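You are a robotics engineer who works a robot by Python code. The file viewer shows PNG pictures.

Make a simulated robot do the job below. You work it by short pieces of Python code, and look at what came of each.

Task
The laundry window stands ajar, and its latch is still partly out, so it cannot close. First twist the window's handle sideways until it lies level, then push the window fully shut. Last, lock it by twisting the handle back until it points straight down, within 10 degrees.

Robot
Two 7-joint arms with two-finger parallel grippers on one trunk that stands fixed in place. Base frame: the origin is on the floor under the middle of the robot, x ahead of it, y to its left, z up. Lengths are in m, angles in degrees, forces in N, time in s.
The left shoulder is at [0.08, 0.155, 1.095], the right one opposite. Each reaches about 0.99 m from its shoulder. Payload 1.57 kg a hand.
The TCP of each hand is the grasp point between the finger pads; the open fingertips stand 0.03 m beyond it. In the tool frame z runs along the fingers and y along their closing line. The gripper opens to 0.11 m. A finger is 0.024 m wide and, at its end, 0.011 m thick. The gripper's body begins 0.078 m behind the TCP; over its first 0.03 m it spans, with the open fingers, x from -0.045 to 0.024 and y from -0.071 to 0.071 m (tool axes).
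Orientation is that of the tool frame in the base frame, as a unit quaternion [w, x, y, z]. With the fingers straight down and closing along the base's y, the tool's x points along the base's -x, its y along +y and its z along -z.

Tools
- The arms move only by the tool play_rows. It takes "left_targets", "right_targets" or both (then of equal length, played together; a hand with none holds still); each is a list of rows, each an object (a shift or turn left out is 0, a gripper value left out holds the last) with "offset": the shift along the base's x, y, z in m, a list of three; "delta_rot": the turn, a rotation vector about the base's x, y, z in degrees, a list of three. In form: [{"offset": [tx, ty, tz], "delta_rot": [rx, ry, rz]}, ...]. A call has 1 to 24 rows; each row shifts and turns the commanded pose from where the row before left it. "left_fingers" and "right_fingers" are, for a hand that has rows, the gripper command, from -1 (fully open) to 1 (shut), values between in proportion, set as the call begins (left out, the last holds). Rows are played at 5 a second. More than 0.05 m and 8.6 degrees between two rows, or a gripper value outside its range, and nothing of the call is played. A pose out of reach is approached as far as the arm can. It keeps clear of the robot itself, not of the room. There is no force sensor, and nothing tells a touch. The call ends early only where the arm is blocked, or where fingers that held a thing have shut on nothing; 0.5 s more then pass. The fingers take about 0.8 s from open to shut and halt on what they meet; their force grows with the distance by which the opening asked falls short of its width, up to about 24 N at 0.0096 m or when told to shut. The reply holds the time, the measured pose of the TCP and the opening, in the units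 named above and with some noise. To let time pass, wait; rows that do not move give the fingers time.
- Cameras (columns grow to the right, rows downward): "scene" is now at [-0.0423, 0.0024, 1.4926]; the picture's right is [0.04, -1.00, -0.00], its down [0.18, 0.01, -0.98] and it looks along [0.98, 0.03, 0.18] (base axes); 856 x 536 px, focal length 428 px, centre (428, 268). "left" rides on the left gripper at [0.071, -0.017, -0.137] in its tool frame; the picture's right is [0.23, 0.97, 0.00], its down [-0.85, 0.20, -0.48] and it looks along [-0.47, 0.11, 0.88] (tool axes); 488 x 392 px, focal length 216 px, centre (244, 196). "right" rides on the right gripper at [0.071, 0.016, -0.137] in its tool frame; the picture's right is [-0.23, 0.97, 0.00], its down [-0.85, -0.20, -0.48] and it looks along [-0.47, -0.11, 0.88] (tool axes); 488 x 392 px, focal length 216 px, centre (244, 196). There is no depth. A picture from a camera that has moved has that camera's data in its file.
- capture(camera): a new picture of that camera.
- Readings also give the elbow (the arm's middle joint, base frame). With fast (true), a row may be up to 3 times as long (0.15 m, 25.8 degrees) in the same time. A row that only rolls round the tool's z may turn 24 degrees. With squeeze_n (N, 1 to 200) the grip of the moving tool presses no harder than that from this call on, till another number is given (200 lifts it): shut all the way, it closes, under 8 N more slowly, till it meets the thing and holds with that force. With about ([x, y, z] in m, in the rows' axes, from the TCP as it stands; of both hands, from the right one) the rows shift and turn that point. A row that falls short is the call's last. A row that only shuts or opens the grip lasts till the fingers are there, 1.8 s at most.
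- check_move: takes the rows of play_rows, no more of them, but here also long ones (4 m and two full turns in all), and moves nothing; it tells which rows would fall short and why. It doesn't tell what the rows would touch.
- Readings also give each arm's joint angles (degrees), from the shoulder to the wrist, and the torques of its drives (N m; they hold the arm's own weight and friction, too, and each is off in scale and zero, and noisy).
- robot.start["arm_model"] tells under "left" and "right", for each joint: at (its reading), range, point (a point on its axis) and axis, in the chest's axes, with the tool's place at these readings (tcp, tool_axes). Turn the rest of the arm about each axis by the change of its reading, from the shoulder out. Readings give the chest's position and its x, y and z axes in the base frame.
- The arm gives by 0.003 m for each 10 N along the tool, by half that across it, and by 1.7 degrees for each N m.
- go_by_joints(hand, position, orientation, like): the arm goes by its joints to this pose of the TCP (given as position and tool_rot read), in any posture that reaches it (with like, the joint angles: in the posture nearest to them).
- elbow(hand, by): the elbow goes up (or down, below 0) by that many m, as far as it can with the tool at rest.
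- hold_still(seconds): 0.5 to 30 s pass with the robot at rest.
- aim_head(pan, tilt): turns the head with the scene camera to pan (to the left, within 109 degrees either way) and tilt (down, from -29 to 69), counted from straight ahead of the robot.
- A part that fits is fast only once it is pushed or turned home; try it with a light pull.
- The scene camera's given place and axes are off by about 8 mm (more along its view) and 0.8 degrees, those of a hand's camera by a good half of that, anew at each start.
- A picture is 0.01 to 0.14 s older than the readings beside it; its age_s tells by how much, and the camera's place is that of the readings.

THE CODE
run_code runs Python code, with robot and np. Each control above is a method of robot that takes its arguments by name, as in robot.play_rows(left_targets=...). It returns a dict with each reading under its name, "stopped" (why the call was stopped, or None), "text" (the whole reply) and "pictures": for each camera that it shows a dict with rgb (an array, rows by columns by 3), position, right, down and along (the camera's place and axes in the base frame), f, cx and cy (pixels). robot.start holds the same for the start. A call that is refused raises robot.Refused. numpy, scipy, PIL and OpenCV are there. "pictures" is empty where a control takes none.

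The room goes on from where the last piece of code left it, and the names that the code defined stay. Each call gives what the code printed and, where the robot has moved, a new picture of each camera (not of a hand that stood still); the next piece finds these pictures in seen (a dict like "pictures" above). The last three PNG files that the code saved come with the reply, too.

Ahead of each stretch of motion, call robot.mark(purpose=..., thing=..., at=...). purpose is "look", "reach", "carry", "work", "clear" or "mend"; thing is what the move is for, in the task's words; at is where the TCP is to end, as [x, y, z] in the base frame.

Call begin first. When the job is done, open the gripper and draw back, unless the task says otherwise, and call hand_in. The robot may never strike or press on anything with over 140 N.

Request:
begin()

```text
The code runs in /workdir/runs/start0.
time_s: 0.0
left_position: [0.4947, 0.1542, 1.3393]
left_tool_rot: [0.0, 0.001, 1.0, 0.0]
left_opening: 0.11
left_joint angles: [-13.6, 6.5, -3.4, 73.5, -8.8, 101.4, 8.6]
left_joint torques: [-1.97, -11.24, 1.61, -7.45, 0.04, 0.0, 0.0]
left_elbow: [0.1655, 0.1982, 1.4774]
right_position: [0.3142, -0.533, 1.3399]
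right_tool_rot: [-0.001, 0.0, 1.0, 0.0]
right_opening: 0.11
right_joint angles: [46.7, 3.0, -5.7, 67.4, -5.3, 102.2, -53.9]
right_joint torques: [-1.16, -13.57, 0.73, -8.03, -0.03, 0.09, 0.08]
right_elbow: [0.1175, -0.2612, 1.4724]
chest position: [0.0822, -0.0, 1.0957]
chest axes: [[1.0, 0.0, -0.0022], [0.0, 1.0, 0.0007], [0.0022, -0.0007, 1.0]]
head pan, tilt: [2.0, -10.3]
at 0 s; pictures: scene, right, left
```

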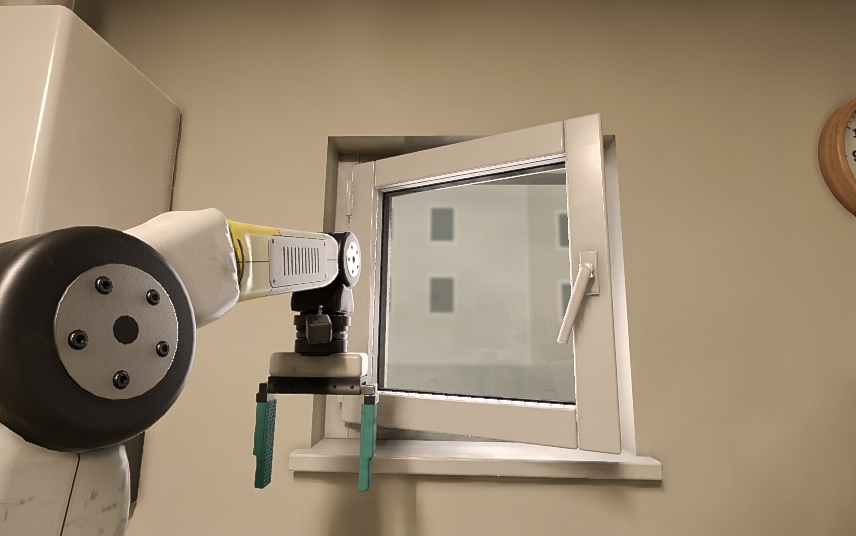

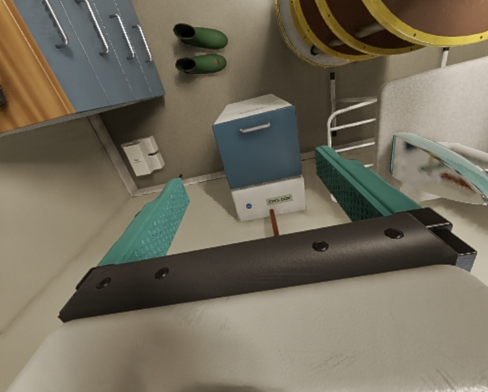

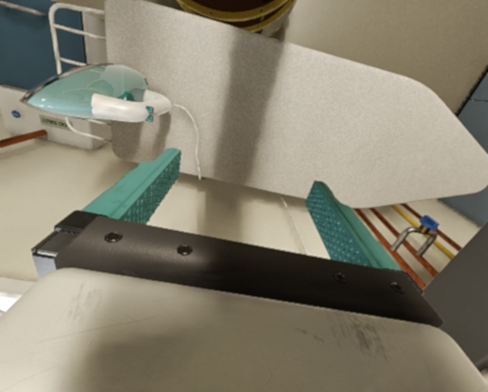

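```python
from PIL import Image
import json
s=robot.start
print(s.keys())
print(s['text'])
print(s['arm_model'])
p=s['pictures']['scene']
for k in p:
    if k!='rgb': print(k,p[k])
def crop(p,box,sc,name):
    im=Image.fromarray(p['rgb']).crop(box)
    im=im.resize((im.width*sc,im.height*sc),Image.BICUBIC); im.save(name)
crop(p,(520,220,660,380),6,'a.png')
crop(p,(270,90,690,500),3,'b.png')
```

```text
dict_keys(['stopped', 'text', 'time_s', 'left_position', 'left_tool_rot', 'left_opening', 'left_joint angles', 'left_joint torques', 'left_elbow', 'right_position', 'right_tool_rot', 'right_opening', 'right_joint angles', 'right_joint torques', 'right_elbow', 'chest position', 'chest axes', 'head pan, tilt', 'pictures', 'arm_model'])
time_s: 0.0
left_position: [0.4947, 0.1542, 1.3393]
left_tool_rot: [0.0, 0.001, 1.0, 0.0]
left_opening: 0.11
left_joint angles: [-13.6, 6.5, -3.4, 73.5, -8.8, 101.4, 8.6]
left_joint torques: [-1.97, -11.24, 1.61, -7.45, 0.04, 0.0, 0.0]
left_elbow: [0.1655, 0.1982, 1.4774]
right_position: [0.3142, -0.533, 1.3399]
right_tool_rot: [-0.001, 0.0, 1.0, 0.0]
right_opening: 0.11
right_joint angles: [46.7, 3.0, -5.7, 67.4, -5.3, 102.2, -53.9]
right_joint torques: [-1.16, -13.57, 0.73, -8.03, -0.03, 0.09, 0.08]
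right_elbow: [0.1175, -0.2612, 1.4724]
chest position: [0.0822, -0.0, 1.0957]
chest axes: [[1.0, 0.0, -0.0022], [0.0, 1.0, 0.0007], [0.0022, -0.0007, 1.0]]
head pan, tilt: [2.0, -10.3]
{'left': {'at': [-13.64, 6.53, -3.36, 73.52, -8.83, 101.41, 8.64], 'range': [[-129.0, 129.0], [-84.0, 118.0], [-147.0, 147.0], [2.0, 147.0], [-164.0, 164.0], [-115.0, 115.0], [-172.0, 172.0]], 'point': [[-0.0021, 0.1317, -0.1479], [-0.0025, 0.1557, 0.0002], [0.0103, 0.1713, 0.1161], [0.0777, 0.2003, 0.3835], [0.1788, 0.1909, 0.4432], [0.4078, 0.1561, 0.4908], [0.408, 0.156, 0.4208]], 'axis': [[-0.0022, 0.16, 0.9871], [0.2361, 0.9593, -0.1549], [-0.1082, -0.1325, -0.9853], [0.179, 0.9723, -0.1504], [-0.9684, 0.1472, -0.2013], [0.1503, 0.9886, -0.0001], [-0.0035, 0.0006, 1.0]], 'slides': [False, False, False, False, False, False, False], 'tcp': [0.4086, 0.1559, 0.2478], 'tool_axes': [[-1.0, 0.0, -0.0035], [0.0, 1.0, -0.0006], [0.0035, -0.0006, -1.0]]}, 'right': {'at': [46.68, 3.02, -5.73, 67.38, -5.35, 102.24, -53.86], 'range': [[-129.0, 129.0], [-84.0, 118.0], [-147.0, 147.0], [2.0, 147.0], [-164.0, 164.0], [-115.0, 115.0], [-172.0, 172.0]], 'point': [[-0.0021, -0.1305, -0.1477], [-0.0025, -0.1543, 0.0004], [0.0015, -0.1774, 0.1157], [0.0343, -0.261, 0.378], [0.0906, -0.3444, 0.4393], [0.2267, -0.531, 0.4901], [0.2269, -0.531, 0.4201]], 'axis': [[0.0022, 0.1587, -0.9873], [0.7273, 0.6774, 0.1105], [0.0339, -0.1963, 0.98], [0.7921, 0.6032, 0.0934], [0.5756, -0.789, 0.2146], [0.8076, 0.5898, 0.0024], [0.0035, -0.0007, -1.0]], 'slides': [False, False, False, False, False, False, False], 'tcp': [0.2276, -0.5312, 0.2471], 'tool_axes': [[-1.0, 0.0, -0.0035], [0.0, 1.0, -0.0007], [0.0035, -0.0007, -1.0]]}}
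position [-0.0423  0.0024  1.4926]
right [ 3.530e-02 -9.994e-01 -7.000e-04]
down [ 0.1761  0.007  -0.9844]
along [0.9837 0.0346 0.1762]
f 428.5
cx 428.0
cy 268.0
age_s 0.041
at 0 s; pictures: a.png, b.png
```

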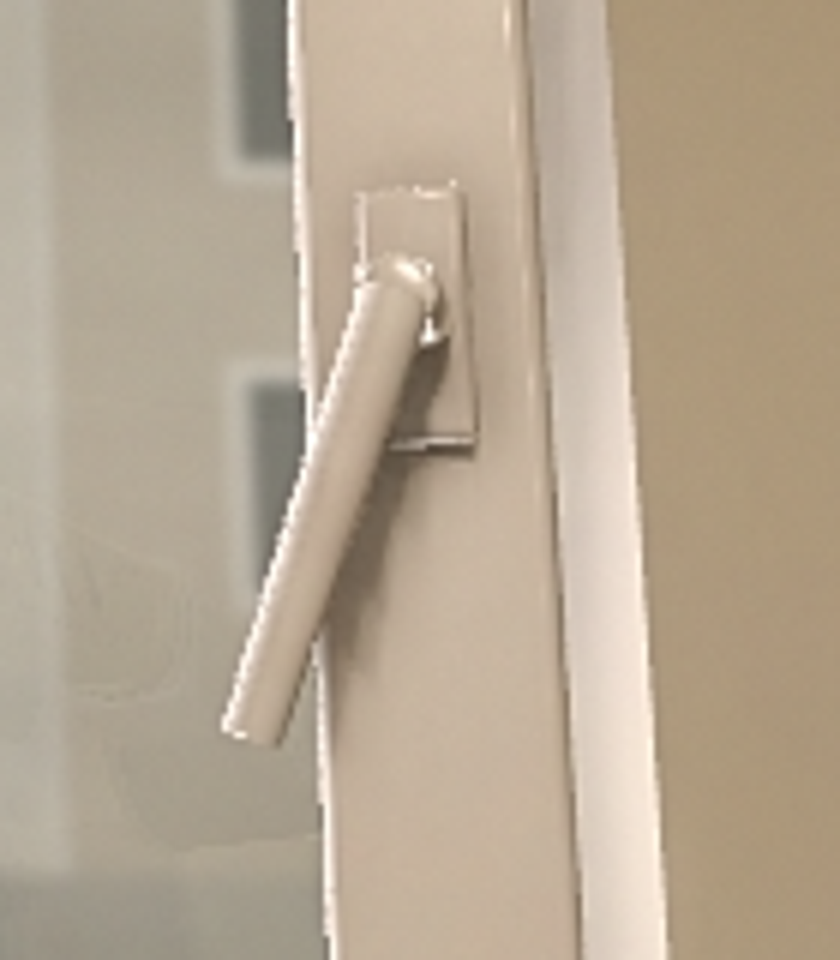

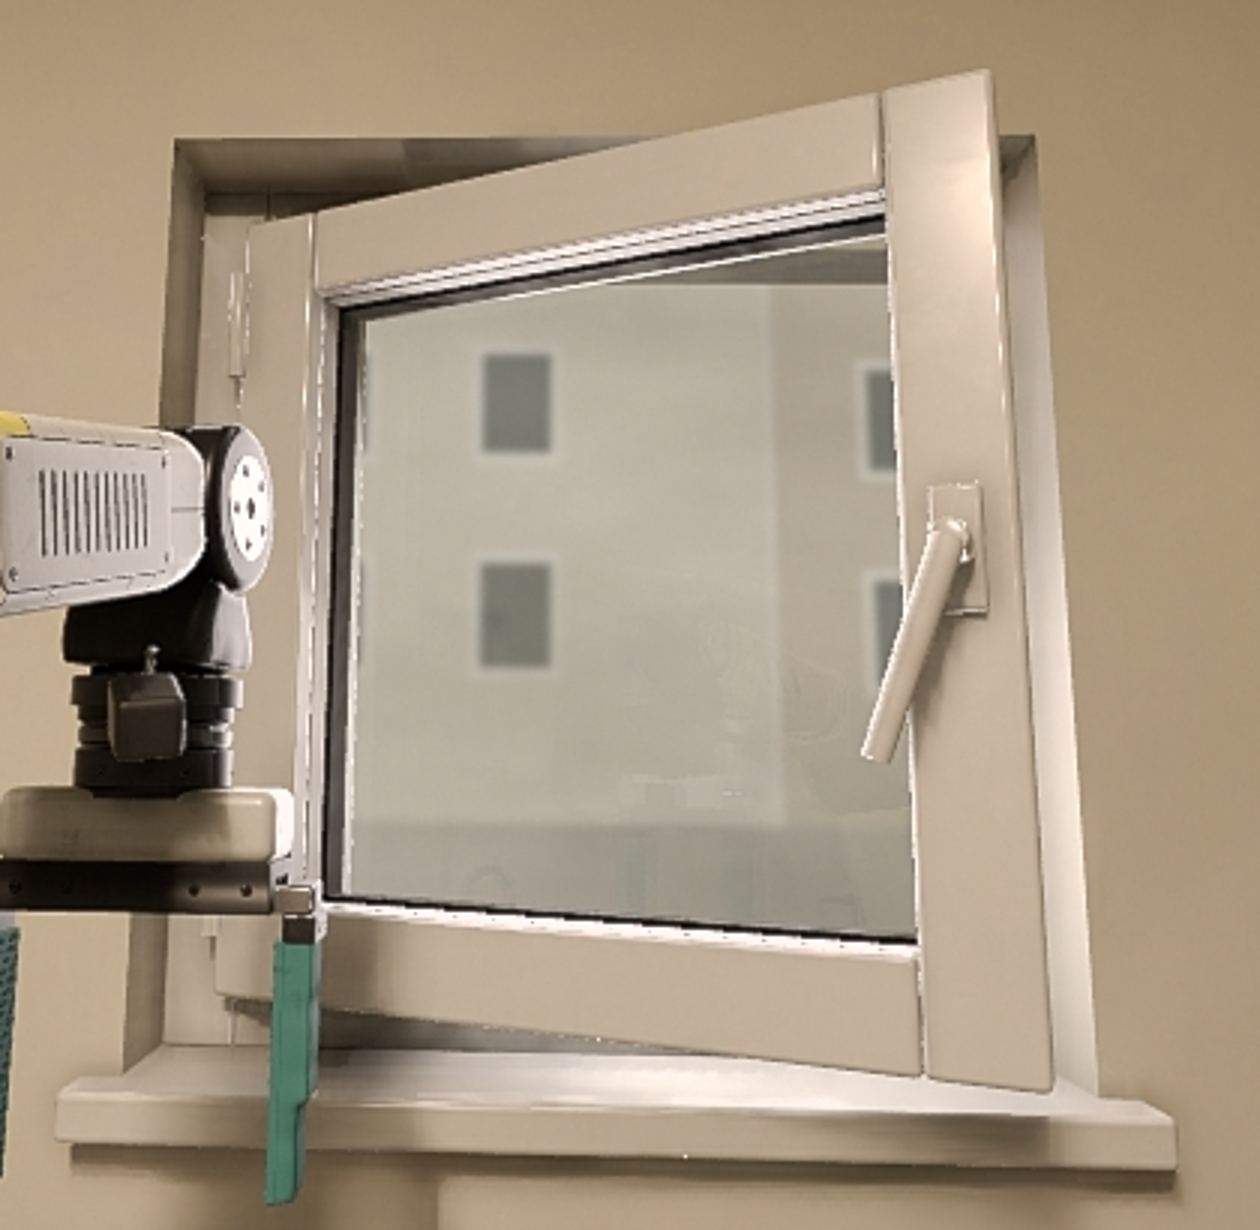

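```python
def ray(p,u,v):
    d=np.array(p['along'])+np.array(p['right'])*(u-p['cx'])/p['f']+np.array(p['down'])*(v-p['cy'])/p['f']
    return np.array(p['position']),d/np.linalg.norm(d)
def proj(p,X):
    d=np.array(X)-np.array(p['position'])
    z=d@np.array(p['along'])
    return np.array([p['cx']+p['f']*(d@np.array(p['right']))/z,p['cy']+p['f']*(d@np.array(p['down']))/z])
def hit(p,u,v,n,c):
    o,d=ray(p,u,v); n=np.array(n,float); return o+d*(c-o@n)/(d@n)
S0=s['pictures']['scene'];R0=s['pictures']['right'];L0=s['pictures']['left']
crop(R0,(0,0,488,392),3,'a.png');crop(L0,(0,0,488,392),3,'b.png')
for uv in [(135,194),(190,183),(225,177),(310,157)]:
    print(hit(R0,*uv,[0,0,1],0))
def ln(p,a,b):
    n=np.cross(ray(p,*a)[1],ray(p,*b)[1]);return n/np.linalg.norm(n)
def c3(x,y): return (270+x/3,90+y/3)
for nm,a,b in [('sash top',(252,226),(988,69)),('sash bot',(217,993),(1052,1093)),('rev top',(175,139),(1035,135)),('sill',(57,1141),(1176,1170))]:
    n=ln(S0,c3(*a),c3(*b)); d=np.cross(n,[0,0,1]); d/=np.linalg.norm(d); print(nm,d,np.degrees(np.arctan(d[0]/d[1])))
```

```text
[ 0.81618519 -1.51937717  0.        ]
[ 0.8235492  -1.07226582  0.        ]
[ 0.83578574 -0.80236991  0.        ]
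[ 0.82346244 -0.17537909  0.        ]
sash top [-0.39641039 -0.91807342  0.        ] 23.353965479005947
sash bot [ 0.48770869  0.87300644 -0.        ] 29.190091221204487
rev top [ 0.02696542 -0.99963637  0.        ] -1.5451922162251164
sill [ 0.05423426  0.99852824 -0.        ] 3.1089195168746504
at 0 s; pictures: a.png, b.png
```

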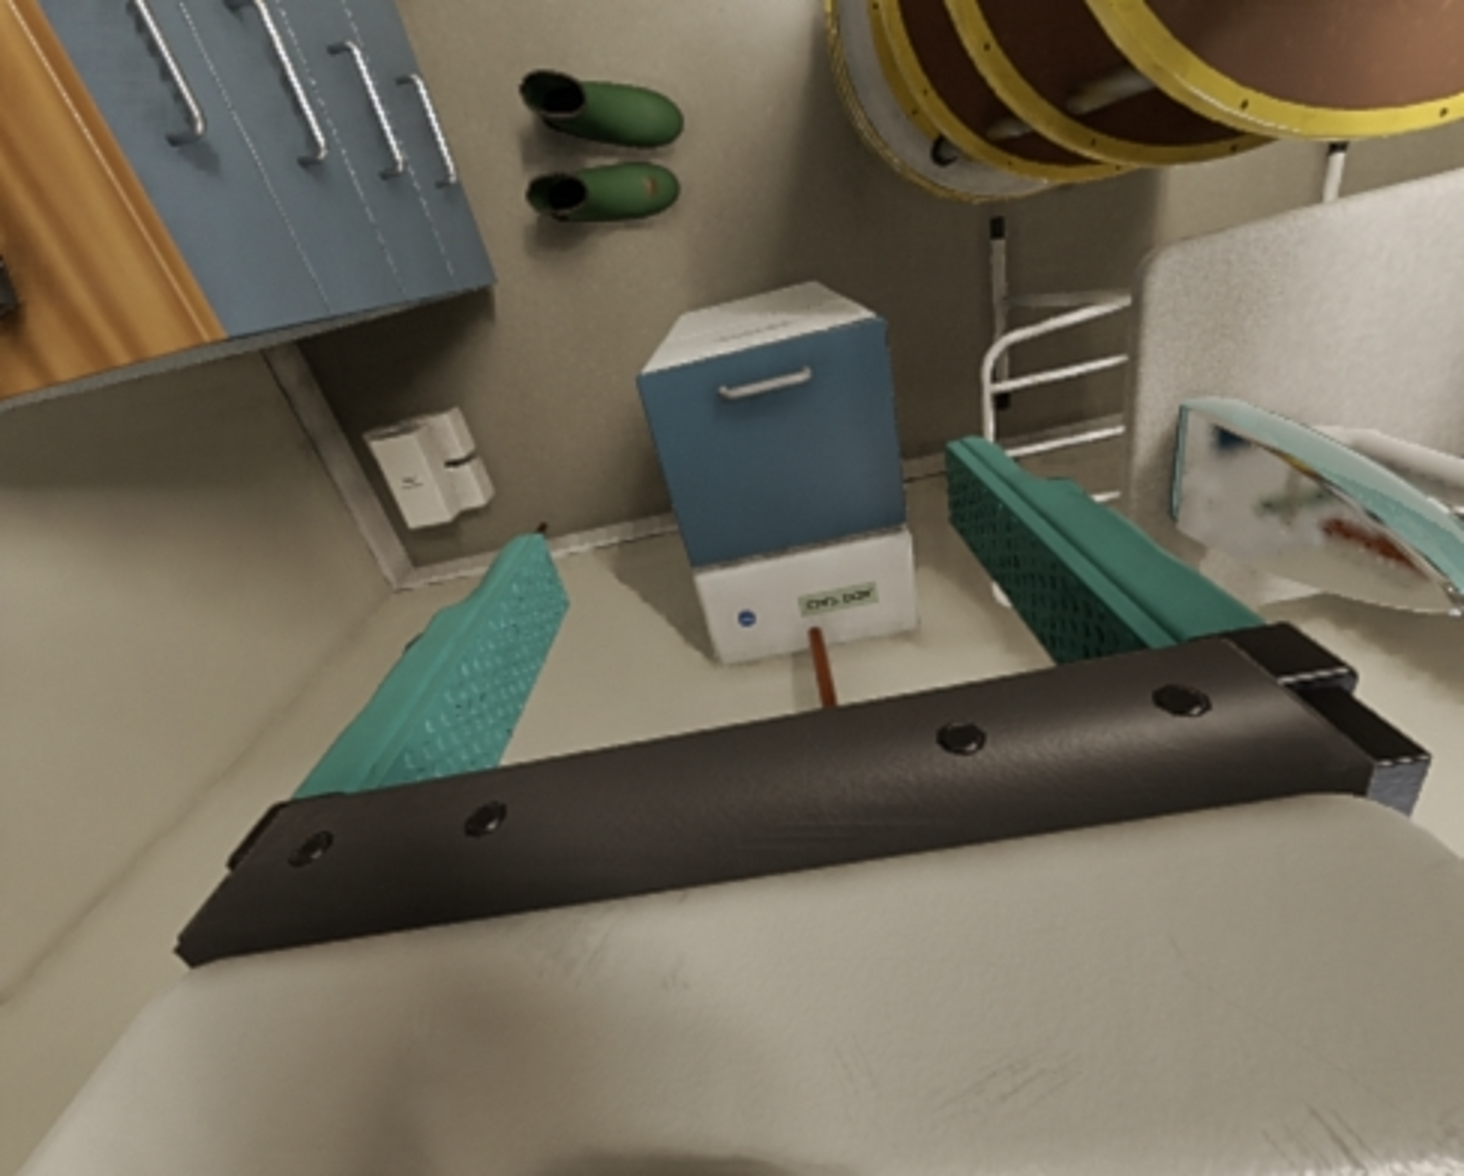

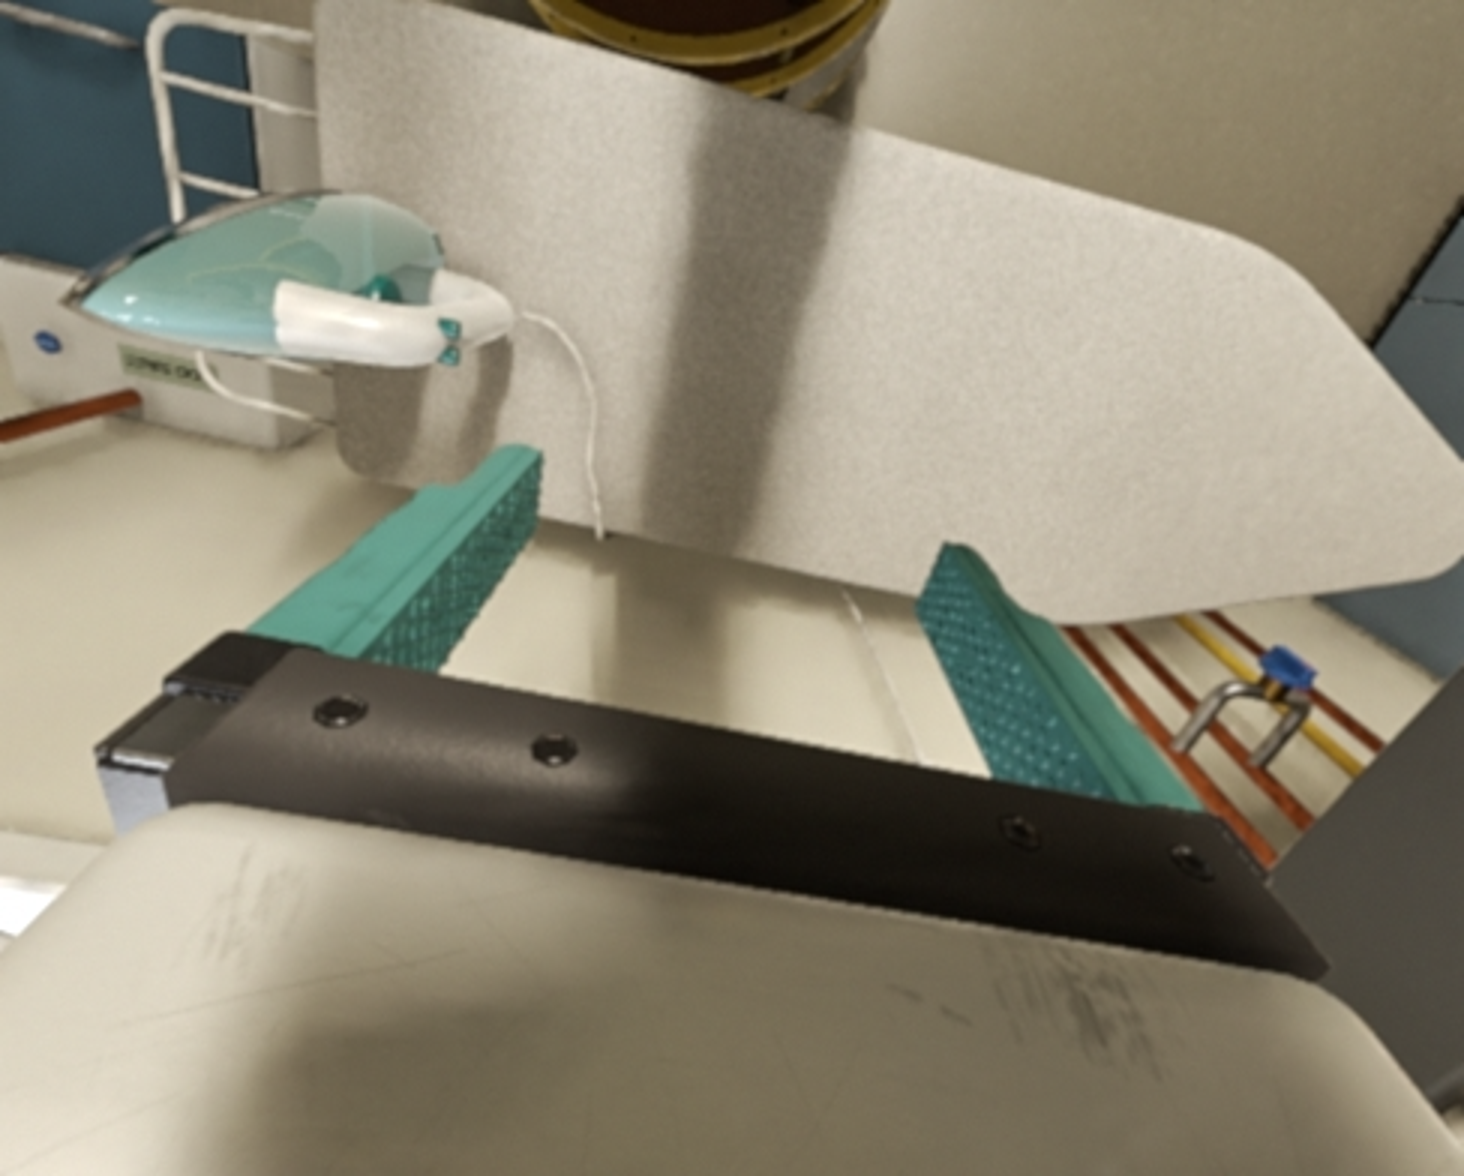

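```python
import cv2
from scipy.ndimage import map_coordinates, gaussian_filter
from scipy.spatial.transform import Rotation as Rot
from scipy.optimize import least_squares
for uv in [(415,568),(670,515),(905,460),(945,452),(1010,437),(1120,415)]:
    print(hit(R0,uv[0]/3,uv[1]/3,[0,0,1],0))
def avg(cam,n=6):
    ps=[robot.capture(camera=cam)['pictures'][cam] for i in range(n)]
    p=dict(ps[0]); p['rgb']=np.mean([q['rgb'].astype(float) for q in ps],0).round().astype(np.uint8)
    for k in ['position','right','down','along']: p[k]=np.mean([q[k] for q in ps],0)
    return p
S0=avg('scene')
def cropg(p,box,sc,name,step=10,pts=None,gain=True):
    a=p['rgb'][box[1]:box[3],box[0]:box[2]].astype(float)
    if gain:
        lo,hi=np.percentile(a,0.5),np.percentile(a,99.8); a=np.clip((a-lo)/(hi-lo)*255,0,255)
    a=cv2.resize(a.astype(np.uint8),None,fx=sc,fy=sc,interpolation=cv2.INTER_CUBIC)
    for u in range(-(-box[0]//step)*step,box[2],step):
        x=int((u-box[0])*sc); cv2.line(a,(x,0),(x,8),(255,0,0),1); cv2.putText(a,str(u),(x-10,20),0,0.4,(255,0,0),1)
    for v in range(-(-box[1]//step)*step,box[3],step):
        y=int((v-box[1])*sc); cv2.line(a,(0,y),(8,y),(255,0,0),1); cv2.putText(a,str(v),(10,y+4),0,0.4,(255,0,0),1)
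    if pts is not None:
        for u,v in pts: cv2.circle(a,(int((u-box[0])*sc),int((v-box[1])*sc)),2,(0,0,255),-1)
    Image.fromarray(a).save(name)
cropg(S0,(315,125,415,245),9,'a.png');cropg(S0,(280,380,420,490),8,'b.png');cropg(S0,(550,390,680,495),8,'c.png')
```

```text
[ 0.78476251 -1.47584058  0.        ]
[ 0.79208561 -0.8029061   0.        ]
[ 0.78338936 -0.2300442   0.        ]
[ 0.78524332 -0.13755983  0.        ]
[0.78346267 0.01046324 0.        ]
[0.78841962 0.25386253 0.        ]
at 0 s; pictures: a.png, b.png, c.png
```

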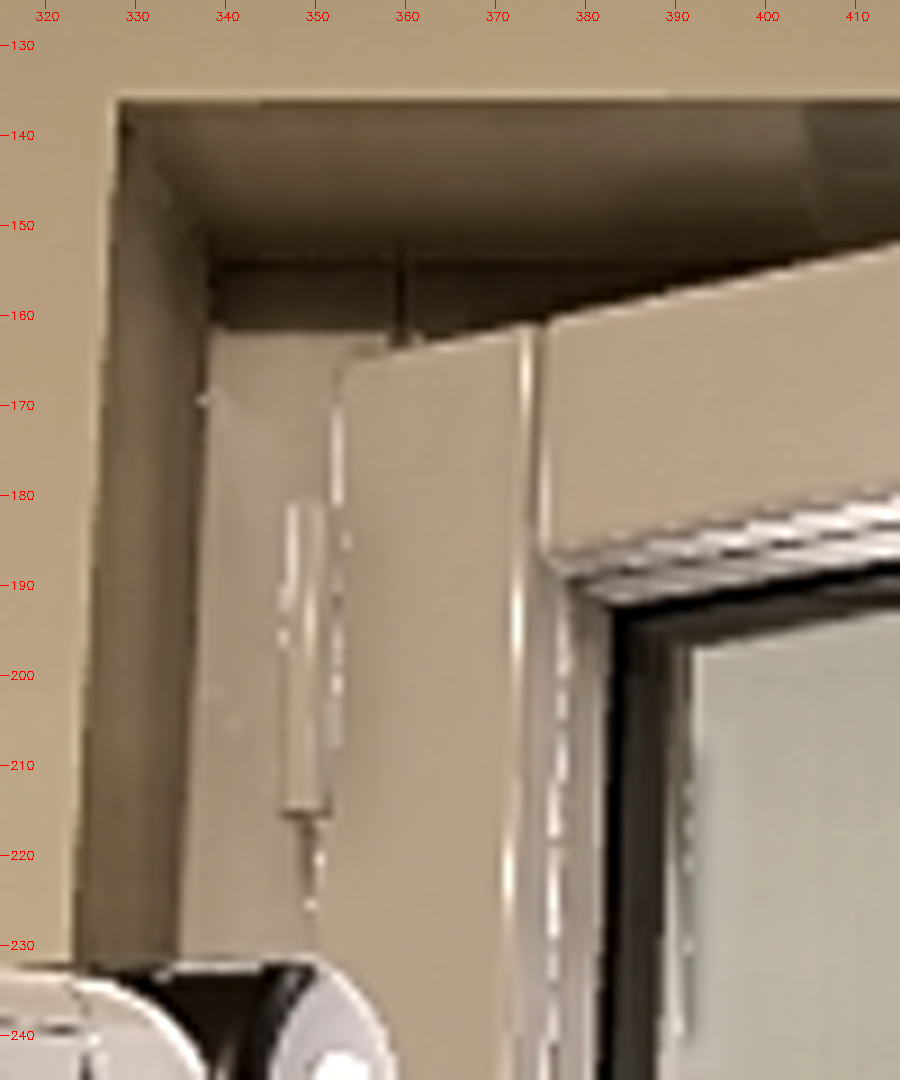

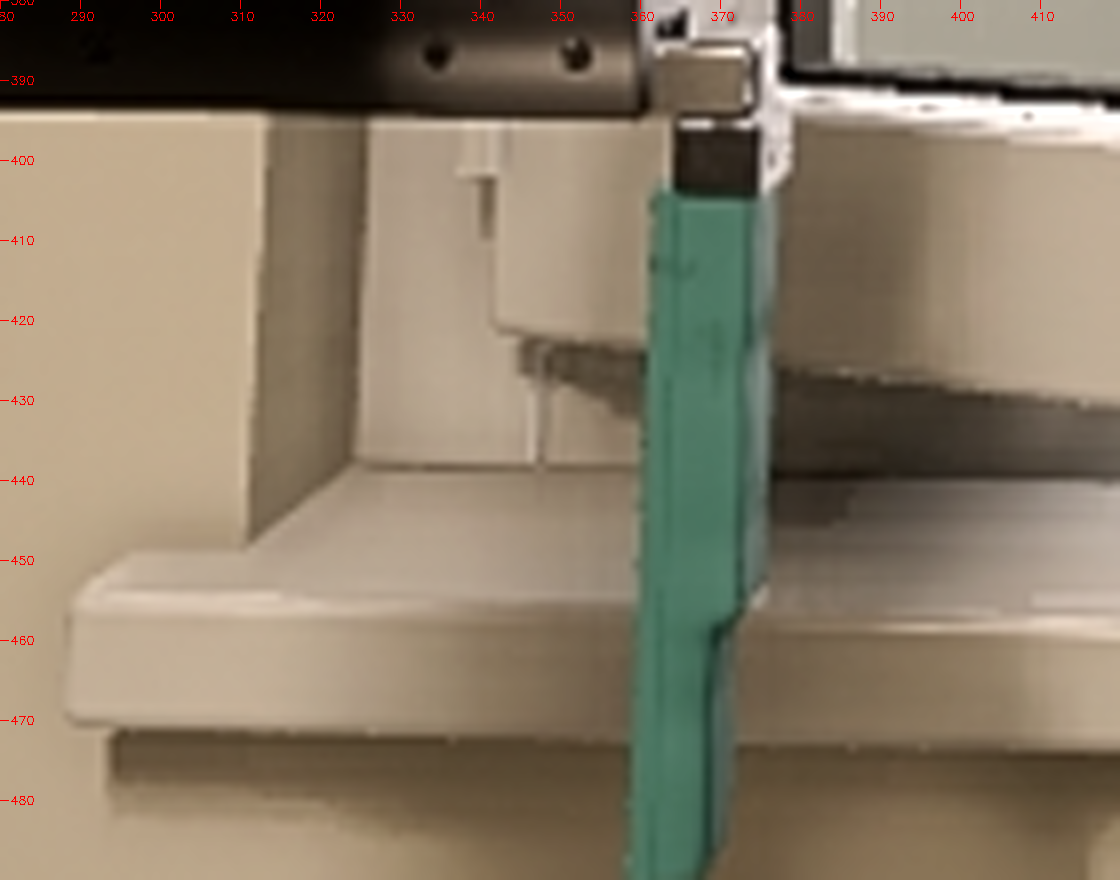

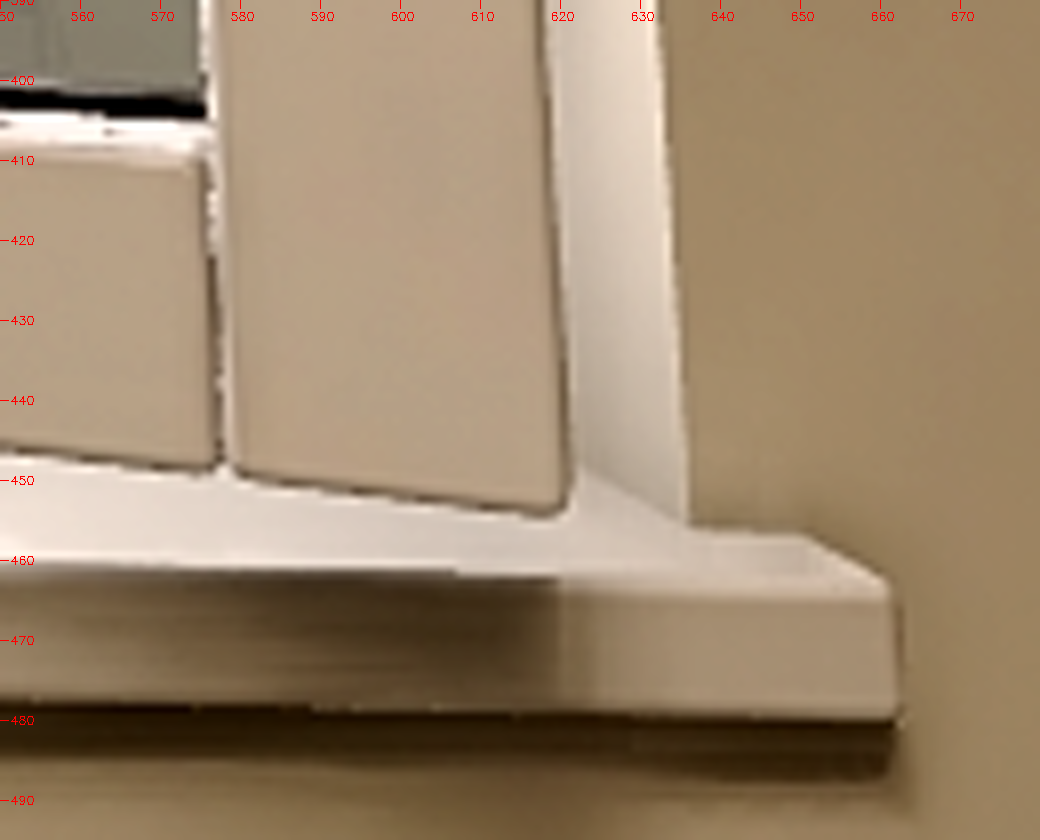

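```python
cropg(S0,(550,100,640,180),10,'a.png');cropg(S0,(545,240,620,355),10,'b.png')
cropg(L0,(0,250,80,330),10,'c.png')
```

```text
at 0 s; pictures: a.png, b.png, c.png
```

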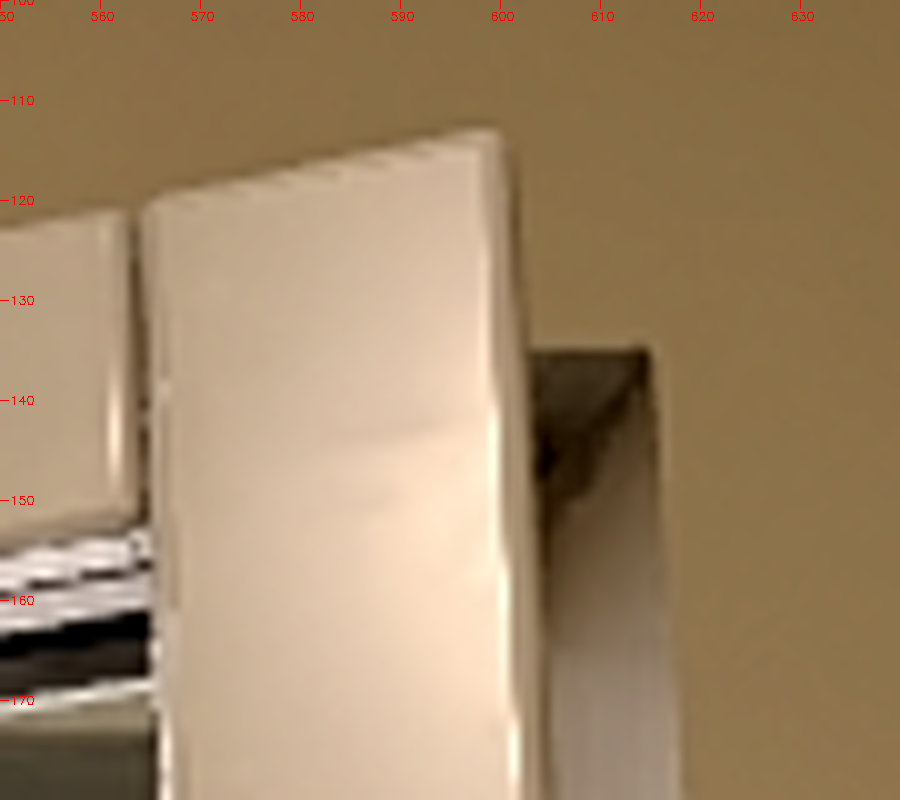

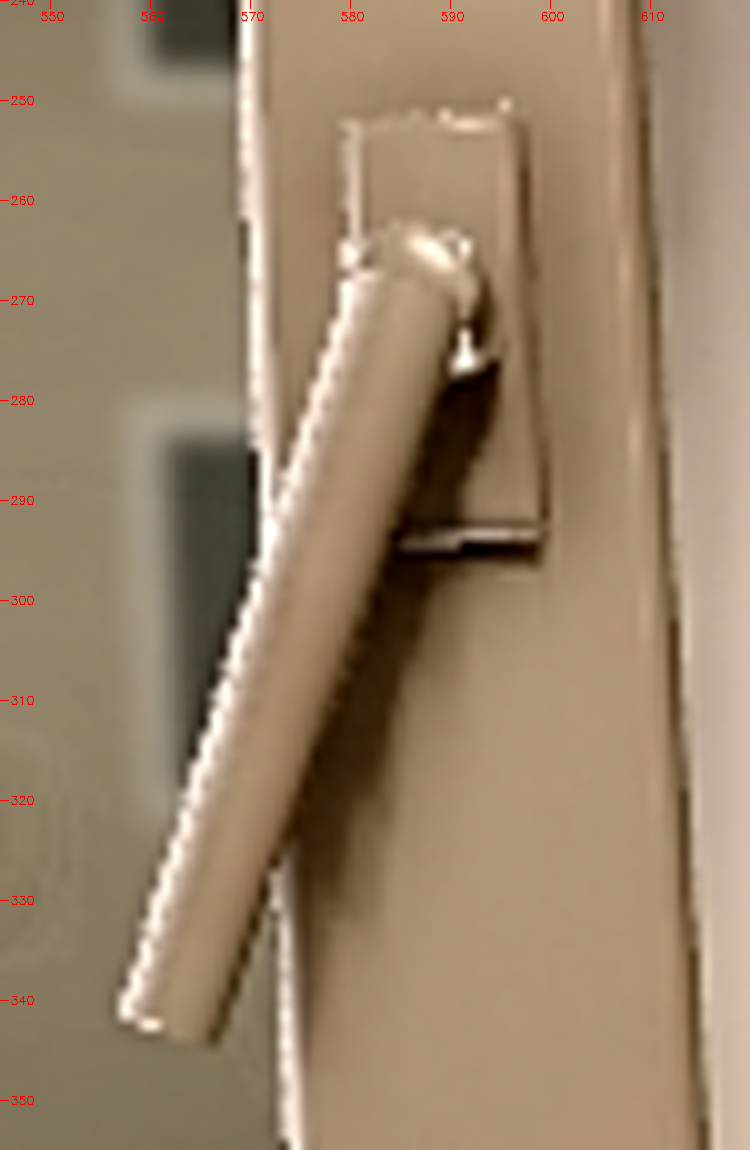

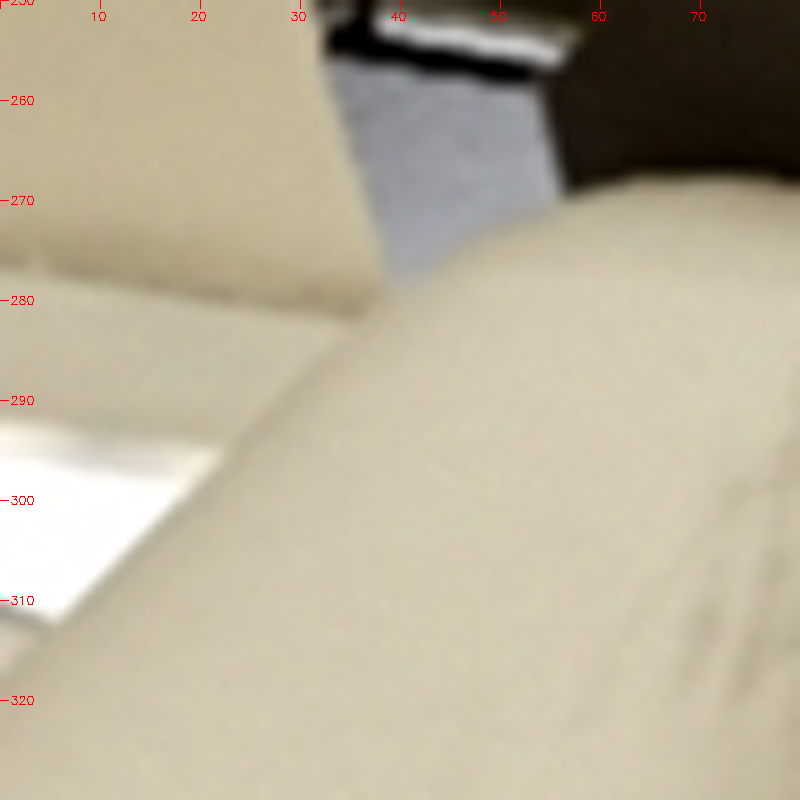

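```python
np.set_printoptions(precision=4,suppress=True,linewidth=160)
def corr(p,rv,dp=(0,0,0)):
    q=dict(p);R=Rot.from_rotvec(rv)
    for k in ['right','down','along']: q[k]=R.apply(np.array(p[k]))
    q['position']=np.array(p['position'])+dp
    return q
XW=0.80
def res(x):
    q=corr(S0,x[:3]); yl,yr,zt,zb,xf,xs,ysl,ysr,zs=x[3:]
    r=[proj(q,[XW,yl,zt])-(328,136.2),proj(q,[XW,yr,zt])-(615,135),proj(q,[XW,yl,zb])-(310.7,448.7),proj(q,[XW,yr,zb])-(636.2,456),
       proj(q,[xf,yl,zb])-(324.3,438.2),proj(q,[xf,yl,zt])-(338.5,154.2),proj(q,[xs,ysl,zs])-(288,471),proj(q,[xs,ysr,zs])-(662.5,480),proj(q,[XW,ysr,zb])-(651,456.7),proj(q,[XW,ysl,zb])-(296,448.5)]
    return np.concatenate(r)
f=least_squares(res,[0,0,0,.2,-.35,1.9,1.3,.88,.76,.25,-.38,1.26]);print(np.degrees(f.x[:3]),f.x[3:],f.fun)
Sc=corr(S0,f.x[:3])
# sill lower front edge
o,d=ray(L0,15,279); n=ln(Sc,(288,471),(662.5,480)); t=(Sc['position']-o)@n/(d@n); print('sill',o+t*d)
n1=ln(Sc,(352.5,165.3),(601,112.3)); n2=ln(Sc,(342,421.3),(621.5,455))
d=np.cross(n1,n2); d/=np.linalg.norm(d); print(d,np.degrees(np.arctan(d[0]/d[1])))
for n in (n1,n2):
    d=np.cross(n,[0,0,1]); print(np.degrees(np.arctan(d[0]/d[1])))
xf=f.x[7]
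for dx in (0.01,0.02,0.03):
    print('hinge',hit(Sc,349,215,[1,0,0],xf-dx),hit(Sc,340,402,[1,0,0],xf-dx))
    A=hit(Sc,352.5,165.3,[1,0,0],xf-dx); a=np.radians(25.3); n=np.array([np.cos(a),-np.sin(a),0])
    print(A,[hit(Sc,*uv,n,A@n) for uv in [(342,421.3),(601,112.3),(621.5,455)]])
    print('plate',hit(Sc,589,272.5,n,A@n-0.01),'hub',hit(Sc,586,269,n,A@n-0.05),'tip',hit(Sc,561.7,343,n,A@n-0.05))
```

```text
[-0.7857  0.4311 -0.0153] [ 0.2496 -0.3509  1.9193  1.2905  0.8902  0.7631  0.2777 -0.3777  1.2612] [ 0.2135 -0.0177  0.1483 -0.1893  0.1264  0.1591 -0.1336  0.1062 -0.3024 -0.0299 -0.056   0.2298 -0.0253 -0.0404 -0.0188  0.0389  0.0247 -0.2605  0.0271
  0.0293]
sill [ 0.7309 -0.1136  1.2704]
[0.4238 0.9058 0.0006] 25.07506317495437
25.010302995179092
25.22902547850814
hinge [0.8802 0.216  1.7699] [0.8802 0.2171 1.365 ]
[0.8802 0.2131 1.8881] [array([0.8792, 0.2109, 1.3267]), array([ 0.6529, -0.2677,  1.8867]), array([ 0.6529, -0.2677,  1.3269])]
plate [ 0.6575 -0.2347  1.6065] hub [ 0.6211 -0.2181  1.606 ] tip [ 0.6386 -0.181   1.4924]
hinge [0.8702 0.2137 1.7669] [0.8702 0.2148 1.3664]
[0.8702 0.2108 1.8838] [array([0.8692, 0.2086, 1.3285]), array([ 0.6454, -0.2648,  1.8824]), array([ 0.6454, -0.2648,  1.3287])]
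plate [ 0.6498 -0.2321  1.6052] hub [ 0.6134 -0.2155  1.6047] tip [ 0.6307 -0.1789  1.4924]
hinge [0.8602 0.2114 1.7639] [0.8602 0.2125 1.3678]
[0.8602 0.2086 1.8795] [array([0.8592, 0.2064, 1.3303]), array([ 0.6379, -0.2619,  1.8781]), array([ 0.6379, -0.2618,  1.3305])]
plate [ 0.6421 -0.2295  1.604 ] hub [ 0.6057 -0.213   1.6034] tip [ 0.6228 -0.1768  1.4924]
at 0 s; pictures: none, as the robot has not moved
```

```python
def q2R(q): return Rot.from_quat([q[1],q[2],q[3],q[0]])
def frame(a,h):
    a=np.radians(a);h=np.radians(h)
    n=np.array([np.cos(a),-np.sin(a),0]); t=np.array([np.sin(a),np.cos(a),0])
    l=np.sin(h)*t+np.cos(h)*np.array([0,0,-1.])
    return n,t,l,Rot.from_matrix(np.c_[l,np.cross(n,l),n])
G=dict(hinge=np.array([0.845,0.208,0]),L=0.483,so=0.05,z=1.60,r=0.08,back=0.008)
def hub(a):
    n,t,_,_=frame(a,0); return G['hinge']-t*G['L']-n*G['so']+[0,0,G['z']]
def gpose(a,h,back=0):
    n,t,l,R=frame(a,h); return hub(a)+l*G['r']-n*(G['back']+back),R
def rows(P0,poses):
    out=[];p,R=P0
    for p2,R2 in poses:
        out.append({'offset':[float(v) for v in p2-p],'delta_rot':[float(v) for v in (R2*R.inv()).as_rotvec(degrees=True)]});p,R=p2,R2
    return out
def interp(A,B,s): return A[0]+(B[0]-A[0])*s, Rot.from_rotvec((B[1]*A[1].inv()).as_rotvec()*s)*A[1]
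cur=(np.array(s['right_position']),q2R(s['right_tool_rot']))
print(hub(25),gpose(25,20)[0])
pre=gpose(25,20,0.10)
seq=[pre,gpose(25,20),gpose(25,55),gpose(25,90),gpose(12,90),gpose(0,90),gpose(0,45),gpose(0,0),gpose(0,0,0.12)]
r=robot.check_move(right_targets=rows(cur,seq));print(r['text'])
r=robot.check_move(right_targets=rows(cur,seq[:1]));print(r['text'])
def camat(P):
    p,R=P
    return dict(position=p+R.apply([0.071,0.016,-0.137]),right=R.apply([-0.23,0.97,0]),down=R.apply([-0.85,-0.2,-0.48]),along=R.apply([-0.47,-0.11,0.88]),f=216,cx=244,cy=196)
for k in (0.4,0.5,0.6,0.7,0.8,0.9,1):
    P=interp(cur,pre,k);print(k,P[0],proj(camat(P),hub(25)),proj(camat(P),gpose(25,20)[0]))
```

```text
[ 0.5956 -0.2086  1.6   ] [ 0.5999 -0.1804  1.5248]
right hand would fall short: row 1, 3, 6, 7, 8 (row 1: the arm would meet the other arm; short by 0.008 m and 2.0 degrees; another posture of the arm reaches the last pose)
right hand would fall short: row 1 (row 1: the arm would meet the other arm; short by 0.008 m and 2.0 degrees; another posture of the arm reaches the last pose)
0.4 [ 0.3922 -0.3751  1.4139] [532.4935 383.9822] [509.5183 290.5087]
0.5 [ 0.4117 -0.3356  1.4324] [463.979  329.0112] [456.7377 250.5651]
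0.6 [ 0.4312 -0.2961  1.4509] [411.8072 289.4402] [411.8723 219.1825]
0.7 [ 0.4507 -0.2566  1.4693] [368.304  259.6065] [370.4516 194.1509]
0.8 [ 0.4702 -0.2171  1.4878] [329.4843 236.7053] [329.7281 174.5633]
0.9 [ 0.4897 -0.1777  1.5063] [293.1987 219.2617] [288.0502 160.2615]
1 [ 0.5092 -0.1382  1.5248] [258.391  206.4505] [244.718  151.4953]
at 0 s; pictures: scene
```

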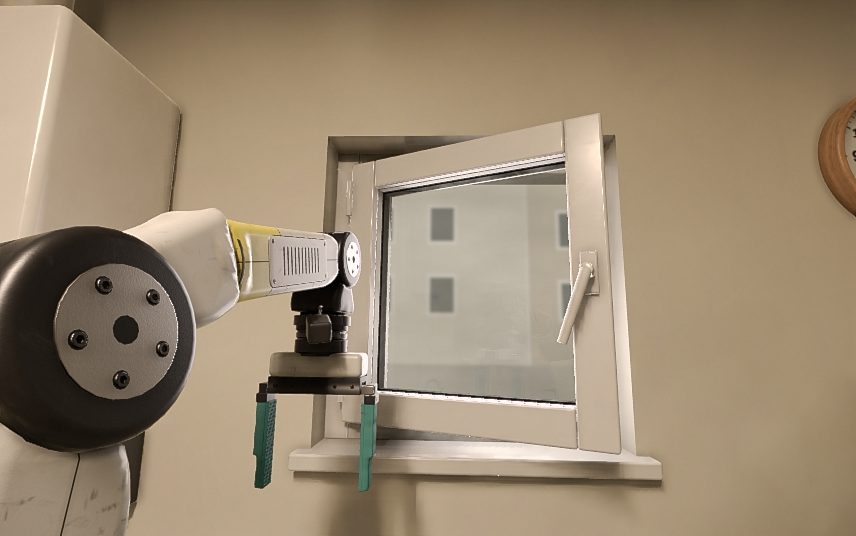

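```python
AM=s['arm_model'];CP=np.array(s['chest position']);CA=np.array(s['chest axes']).T
def fk(hand,q):
    m=AM[hand];R=Rot.identity();T=np.zeros(3);pts=[]
    for i in range(7):
        p=R.apply(m['point'][i])+T;ax=R.apply(m['axis'][i]);pts.append(CP+CA@p)
        Ri=Rot.from_rotvec(ax/np.linalg.norm(ax)*np.radians(q[i]-m['at'][i]))
        R=Ri*R;T=Ri.apply(T-p)+p
    return CP+CA@(R.apply(m['tcp'])+T),Rot.from_matrix(CA@R.as_matrix()@np.array(m['tool_axes']).T),np.array(pts)
print(fk('left',AM['left']['at'])[2]);print(fk('right',AM['right']['at']))
for i in range(1,len(seq)+1):
    print(i,robot.check_move(right_targets=rows(cur,seq[i-1:i]))['text'])
```

```text
[[0.0798 0.1318 0.9479]
 [0.0797 0.1557 1.096 ]
 [0.0928 0.1712 1.2119]
 [0.1607 0.2    1.4792]
 [0.262  0.1906 1.5386]
 [0.4911 0.1558 1.5857]
 [0.4911 0.1557 1.5157]]
(array([ 0.3103, -0.5314,  1.3419]), Rotation.from_matrix(array([[-1.    ,  0.    ,  0.0013],
                            [ 0.    ,  1.    ,  0.    ],
                            [-0.0013,  0.    , -1.    ]])), array([[ 0.0798, -0.1304,  0.9479],
       [ 0.0797, -0.1543,  1.096 ],
       [ 0.084 , -0.1775,  1.2113],
       [ 0.1173, -0.2613,  1.4734],
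       [ 0.1738, -0.3447,  1.5346],
       [ 0.31  , -0.5313,  1.5849],
       [ 0.31  , -0.5313,  1.5149]]))
1 right hand would fall short: row 1 (row 1: the arm would meet the other arm; short by 0.008 m and 2.0 degrees; another posture of the arm reaches the last pose)
2 every row is in reach
3 every row is in reach
4 every row is in reach
5 every row is in reach
6 every row is in reach
7 every row is in reach
8 every row is in reach
9 every row is in reach
at 0 s; pictures: scene
```

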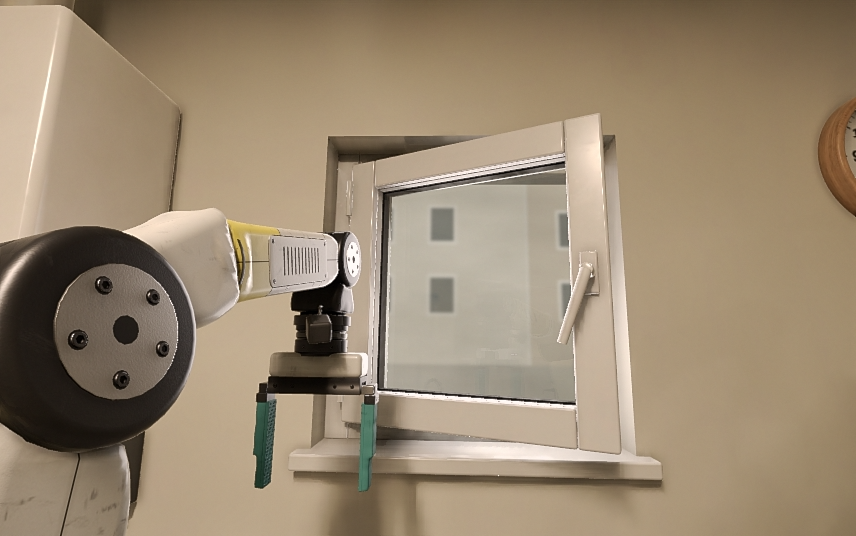

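```python
rng=np.array(AM['right']['range'])
def swivel(pts):
    S,E,W=pts[1],pts[3],pts[5];a=(W-S)/np.linalg.norm(W-S)
    u=np.array([0,0,1.])-a*a[2];u/=np.linalg.norm(u);v=np.cross(a,u)
    return np.degrees(np.arctan2((E-S)@v,(E-S)@u))
def ik(P,q0,sw=None):
    def r(q):
        p,R,pts=fk('right',q)
        e=[(p-P[0])*1000,(R*P[1].inv()).as_rotvec(degrees=True)*3]
        if sw is not None: e.append([((swivel(pts)-sw+180)%360-180)*0.3])
        else: e.append((q-q0)*0.01)
        return np.concatenate(e)
    f=least_squares(r,np.clip(q0,rng[:,0]+.1,rng[:,1]-.1),bounds=(rng[:,0],rng[:,1]),max_nfev=40)
    return f.x,np.linalg.norm(f.fun[:6])
q0=np.array(AM['right']['at']);print(swivel(fk('right',q0)[2]))
for sw in (0,40,80):
    print('sw',sw);q=np.array([sw,10,-sw,80,sw*.5,40,0.])
    for P in seq:
        q,e=ik(P,q,sw);print(q.round(0),round(e,1),fk('right',q)[2][3].round(2))
```

```text
7.880576588726396
sw 0
[ -5. -18.  26. 109. -89.  55. 108.] 0.0 [-0.01 -0.21  1.48]
[ 30. -13.  45. 102. -90.  39. 111.] 0.0 [ 0.04 -0.16  1.49]
[ 46.  -9.  66.  93. -86.  45. 139.] 0.0 [ 0.07 -0.16  1.49]
[ 66.  -9.  88.  82. -79.  47. 164.] 0.0 [ 0.09 -0.15  1.49]
[-73.   9. -68.  74. -55.  21. 142.] 0.1 [ 0.14 -0.15  1.49]
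[-25.  18. -32.  57.  17.  17.  74.] 0.0 [ 0.22 -0.17  1.46]
[-29.  15. -38.  71.  53.  10.  -8.] 0.0 [ 0.21 -0.17  1.47]
[-21.  15. -37.  73.  81.  15. -80.] 0.0 [ 0.21 -0.19  1.47]
[ 73. -11.  54.  95.  94.  19. -94.] 0.0 [ 0.09 -0.16  1.49]
sw 40
[-100.  -23.  -39.  109. -108.   88.  103.] 0.0 [ 0.13 -0.33  1.44]
[-101.  -19.  -56.  102. -110.   71.  104.] 0.0 [ 0.13 -0.31  1.45]
[-120.  -18.  -70.   93. -110.   74.  134.] 0.0 [ 0.17 -0.29  1.46]
[-129.  -11.  -82.   82. -102.   69.  164.] 2.2 [ 0.16 -0.25  1.47]
[-129.  -17.  -91.   76.  -97.   45.  154.] 3.4 [ 0.18 -0.28  1.46]
[-129.  -29.  -91.   70.  -94.   27.  140.] 31.9 [ 0.23 -0.33  1.42]
[-129.  -30.  -95.   73.  -98.   28.  100.] 6.3 [ 0.23 -0.34  1.41]
[-129.  -22. -113.   73.  -77.   13.   47.] 0.0 [ 0.21 -0.31  1.43]
[-74. -18. -63.  95. -88.  12.  63.] 0.0 [ 0.08 -0.32  1.45]
sw 80
[-129.  -38.  -47.  110. -123.  108.   93.] 0.8 [ 0.24 -0.36  1.39]
[-129.  -41.  -57.  102. -129.   96.   89.] 0.3 [ 0.26 -0.37  1.37]
[-129.  -28.  -67.   93. -119.   85.  129.] 2.2 [ 0.21 -0.32  1.43]
[-129.  -17.  -76.   84. -108.   73.  162.] 6.1 [ 0.17 -0.27  1.46]
[-129.  -25.  -81.   76. -106.   53.  152.] 5.7 [ 0.21 -0.31  1.43]
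[-129.  -30.  -89.   70.  -96.   28.  140.] 31.9 [ 0.23 -0.34  1.41]
[-129.  -36.  -86.   73. -104.   34.   97.] 6.2 [ 0.25 -0.35  1.39]
[-125.  -44.  -77.   73. -107.   38.   45.] 0.0 [ 0.26 -0.39  1.35]
[-101.  -42.  -58.   95. -106.   42.   54.] 0.0 [ 0.16 -0.44  1.36]
at 0 s; pictures: none, as the robot has not moved
```

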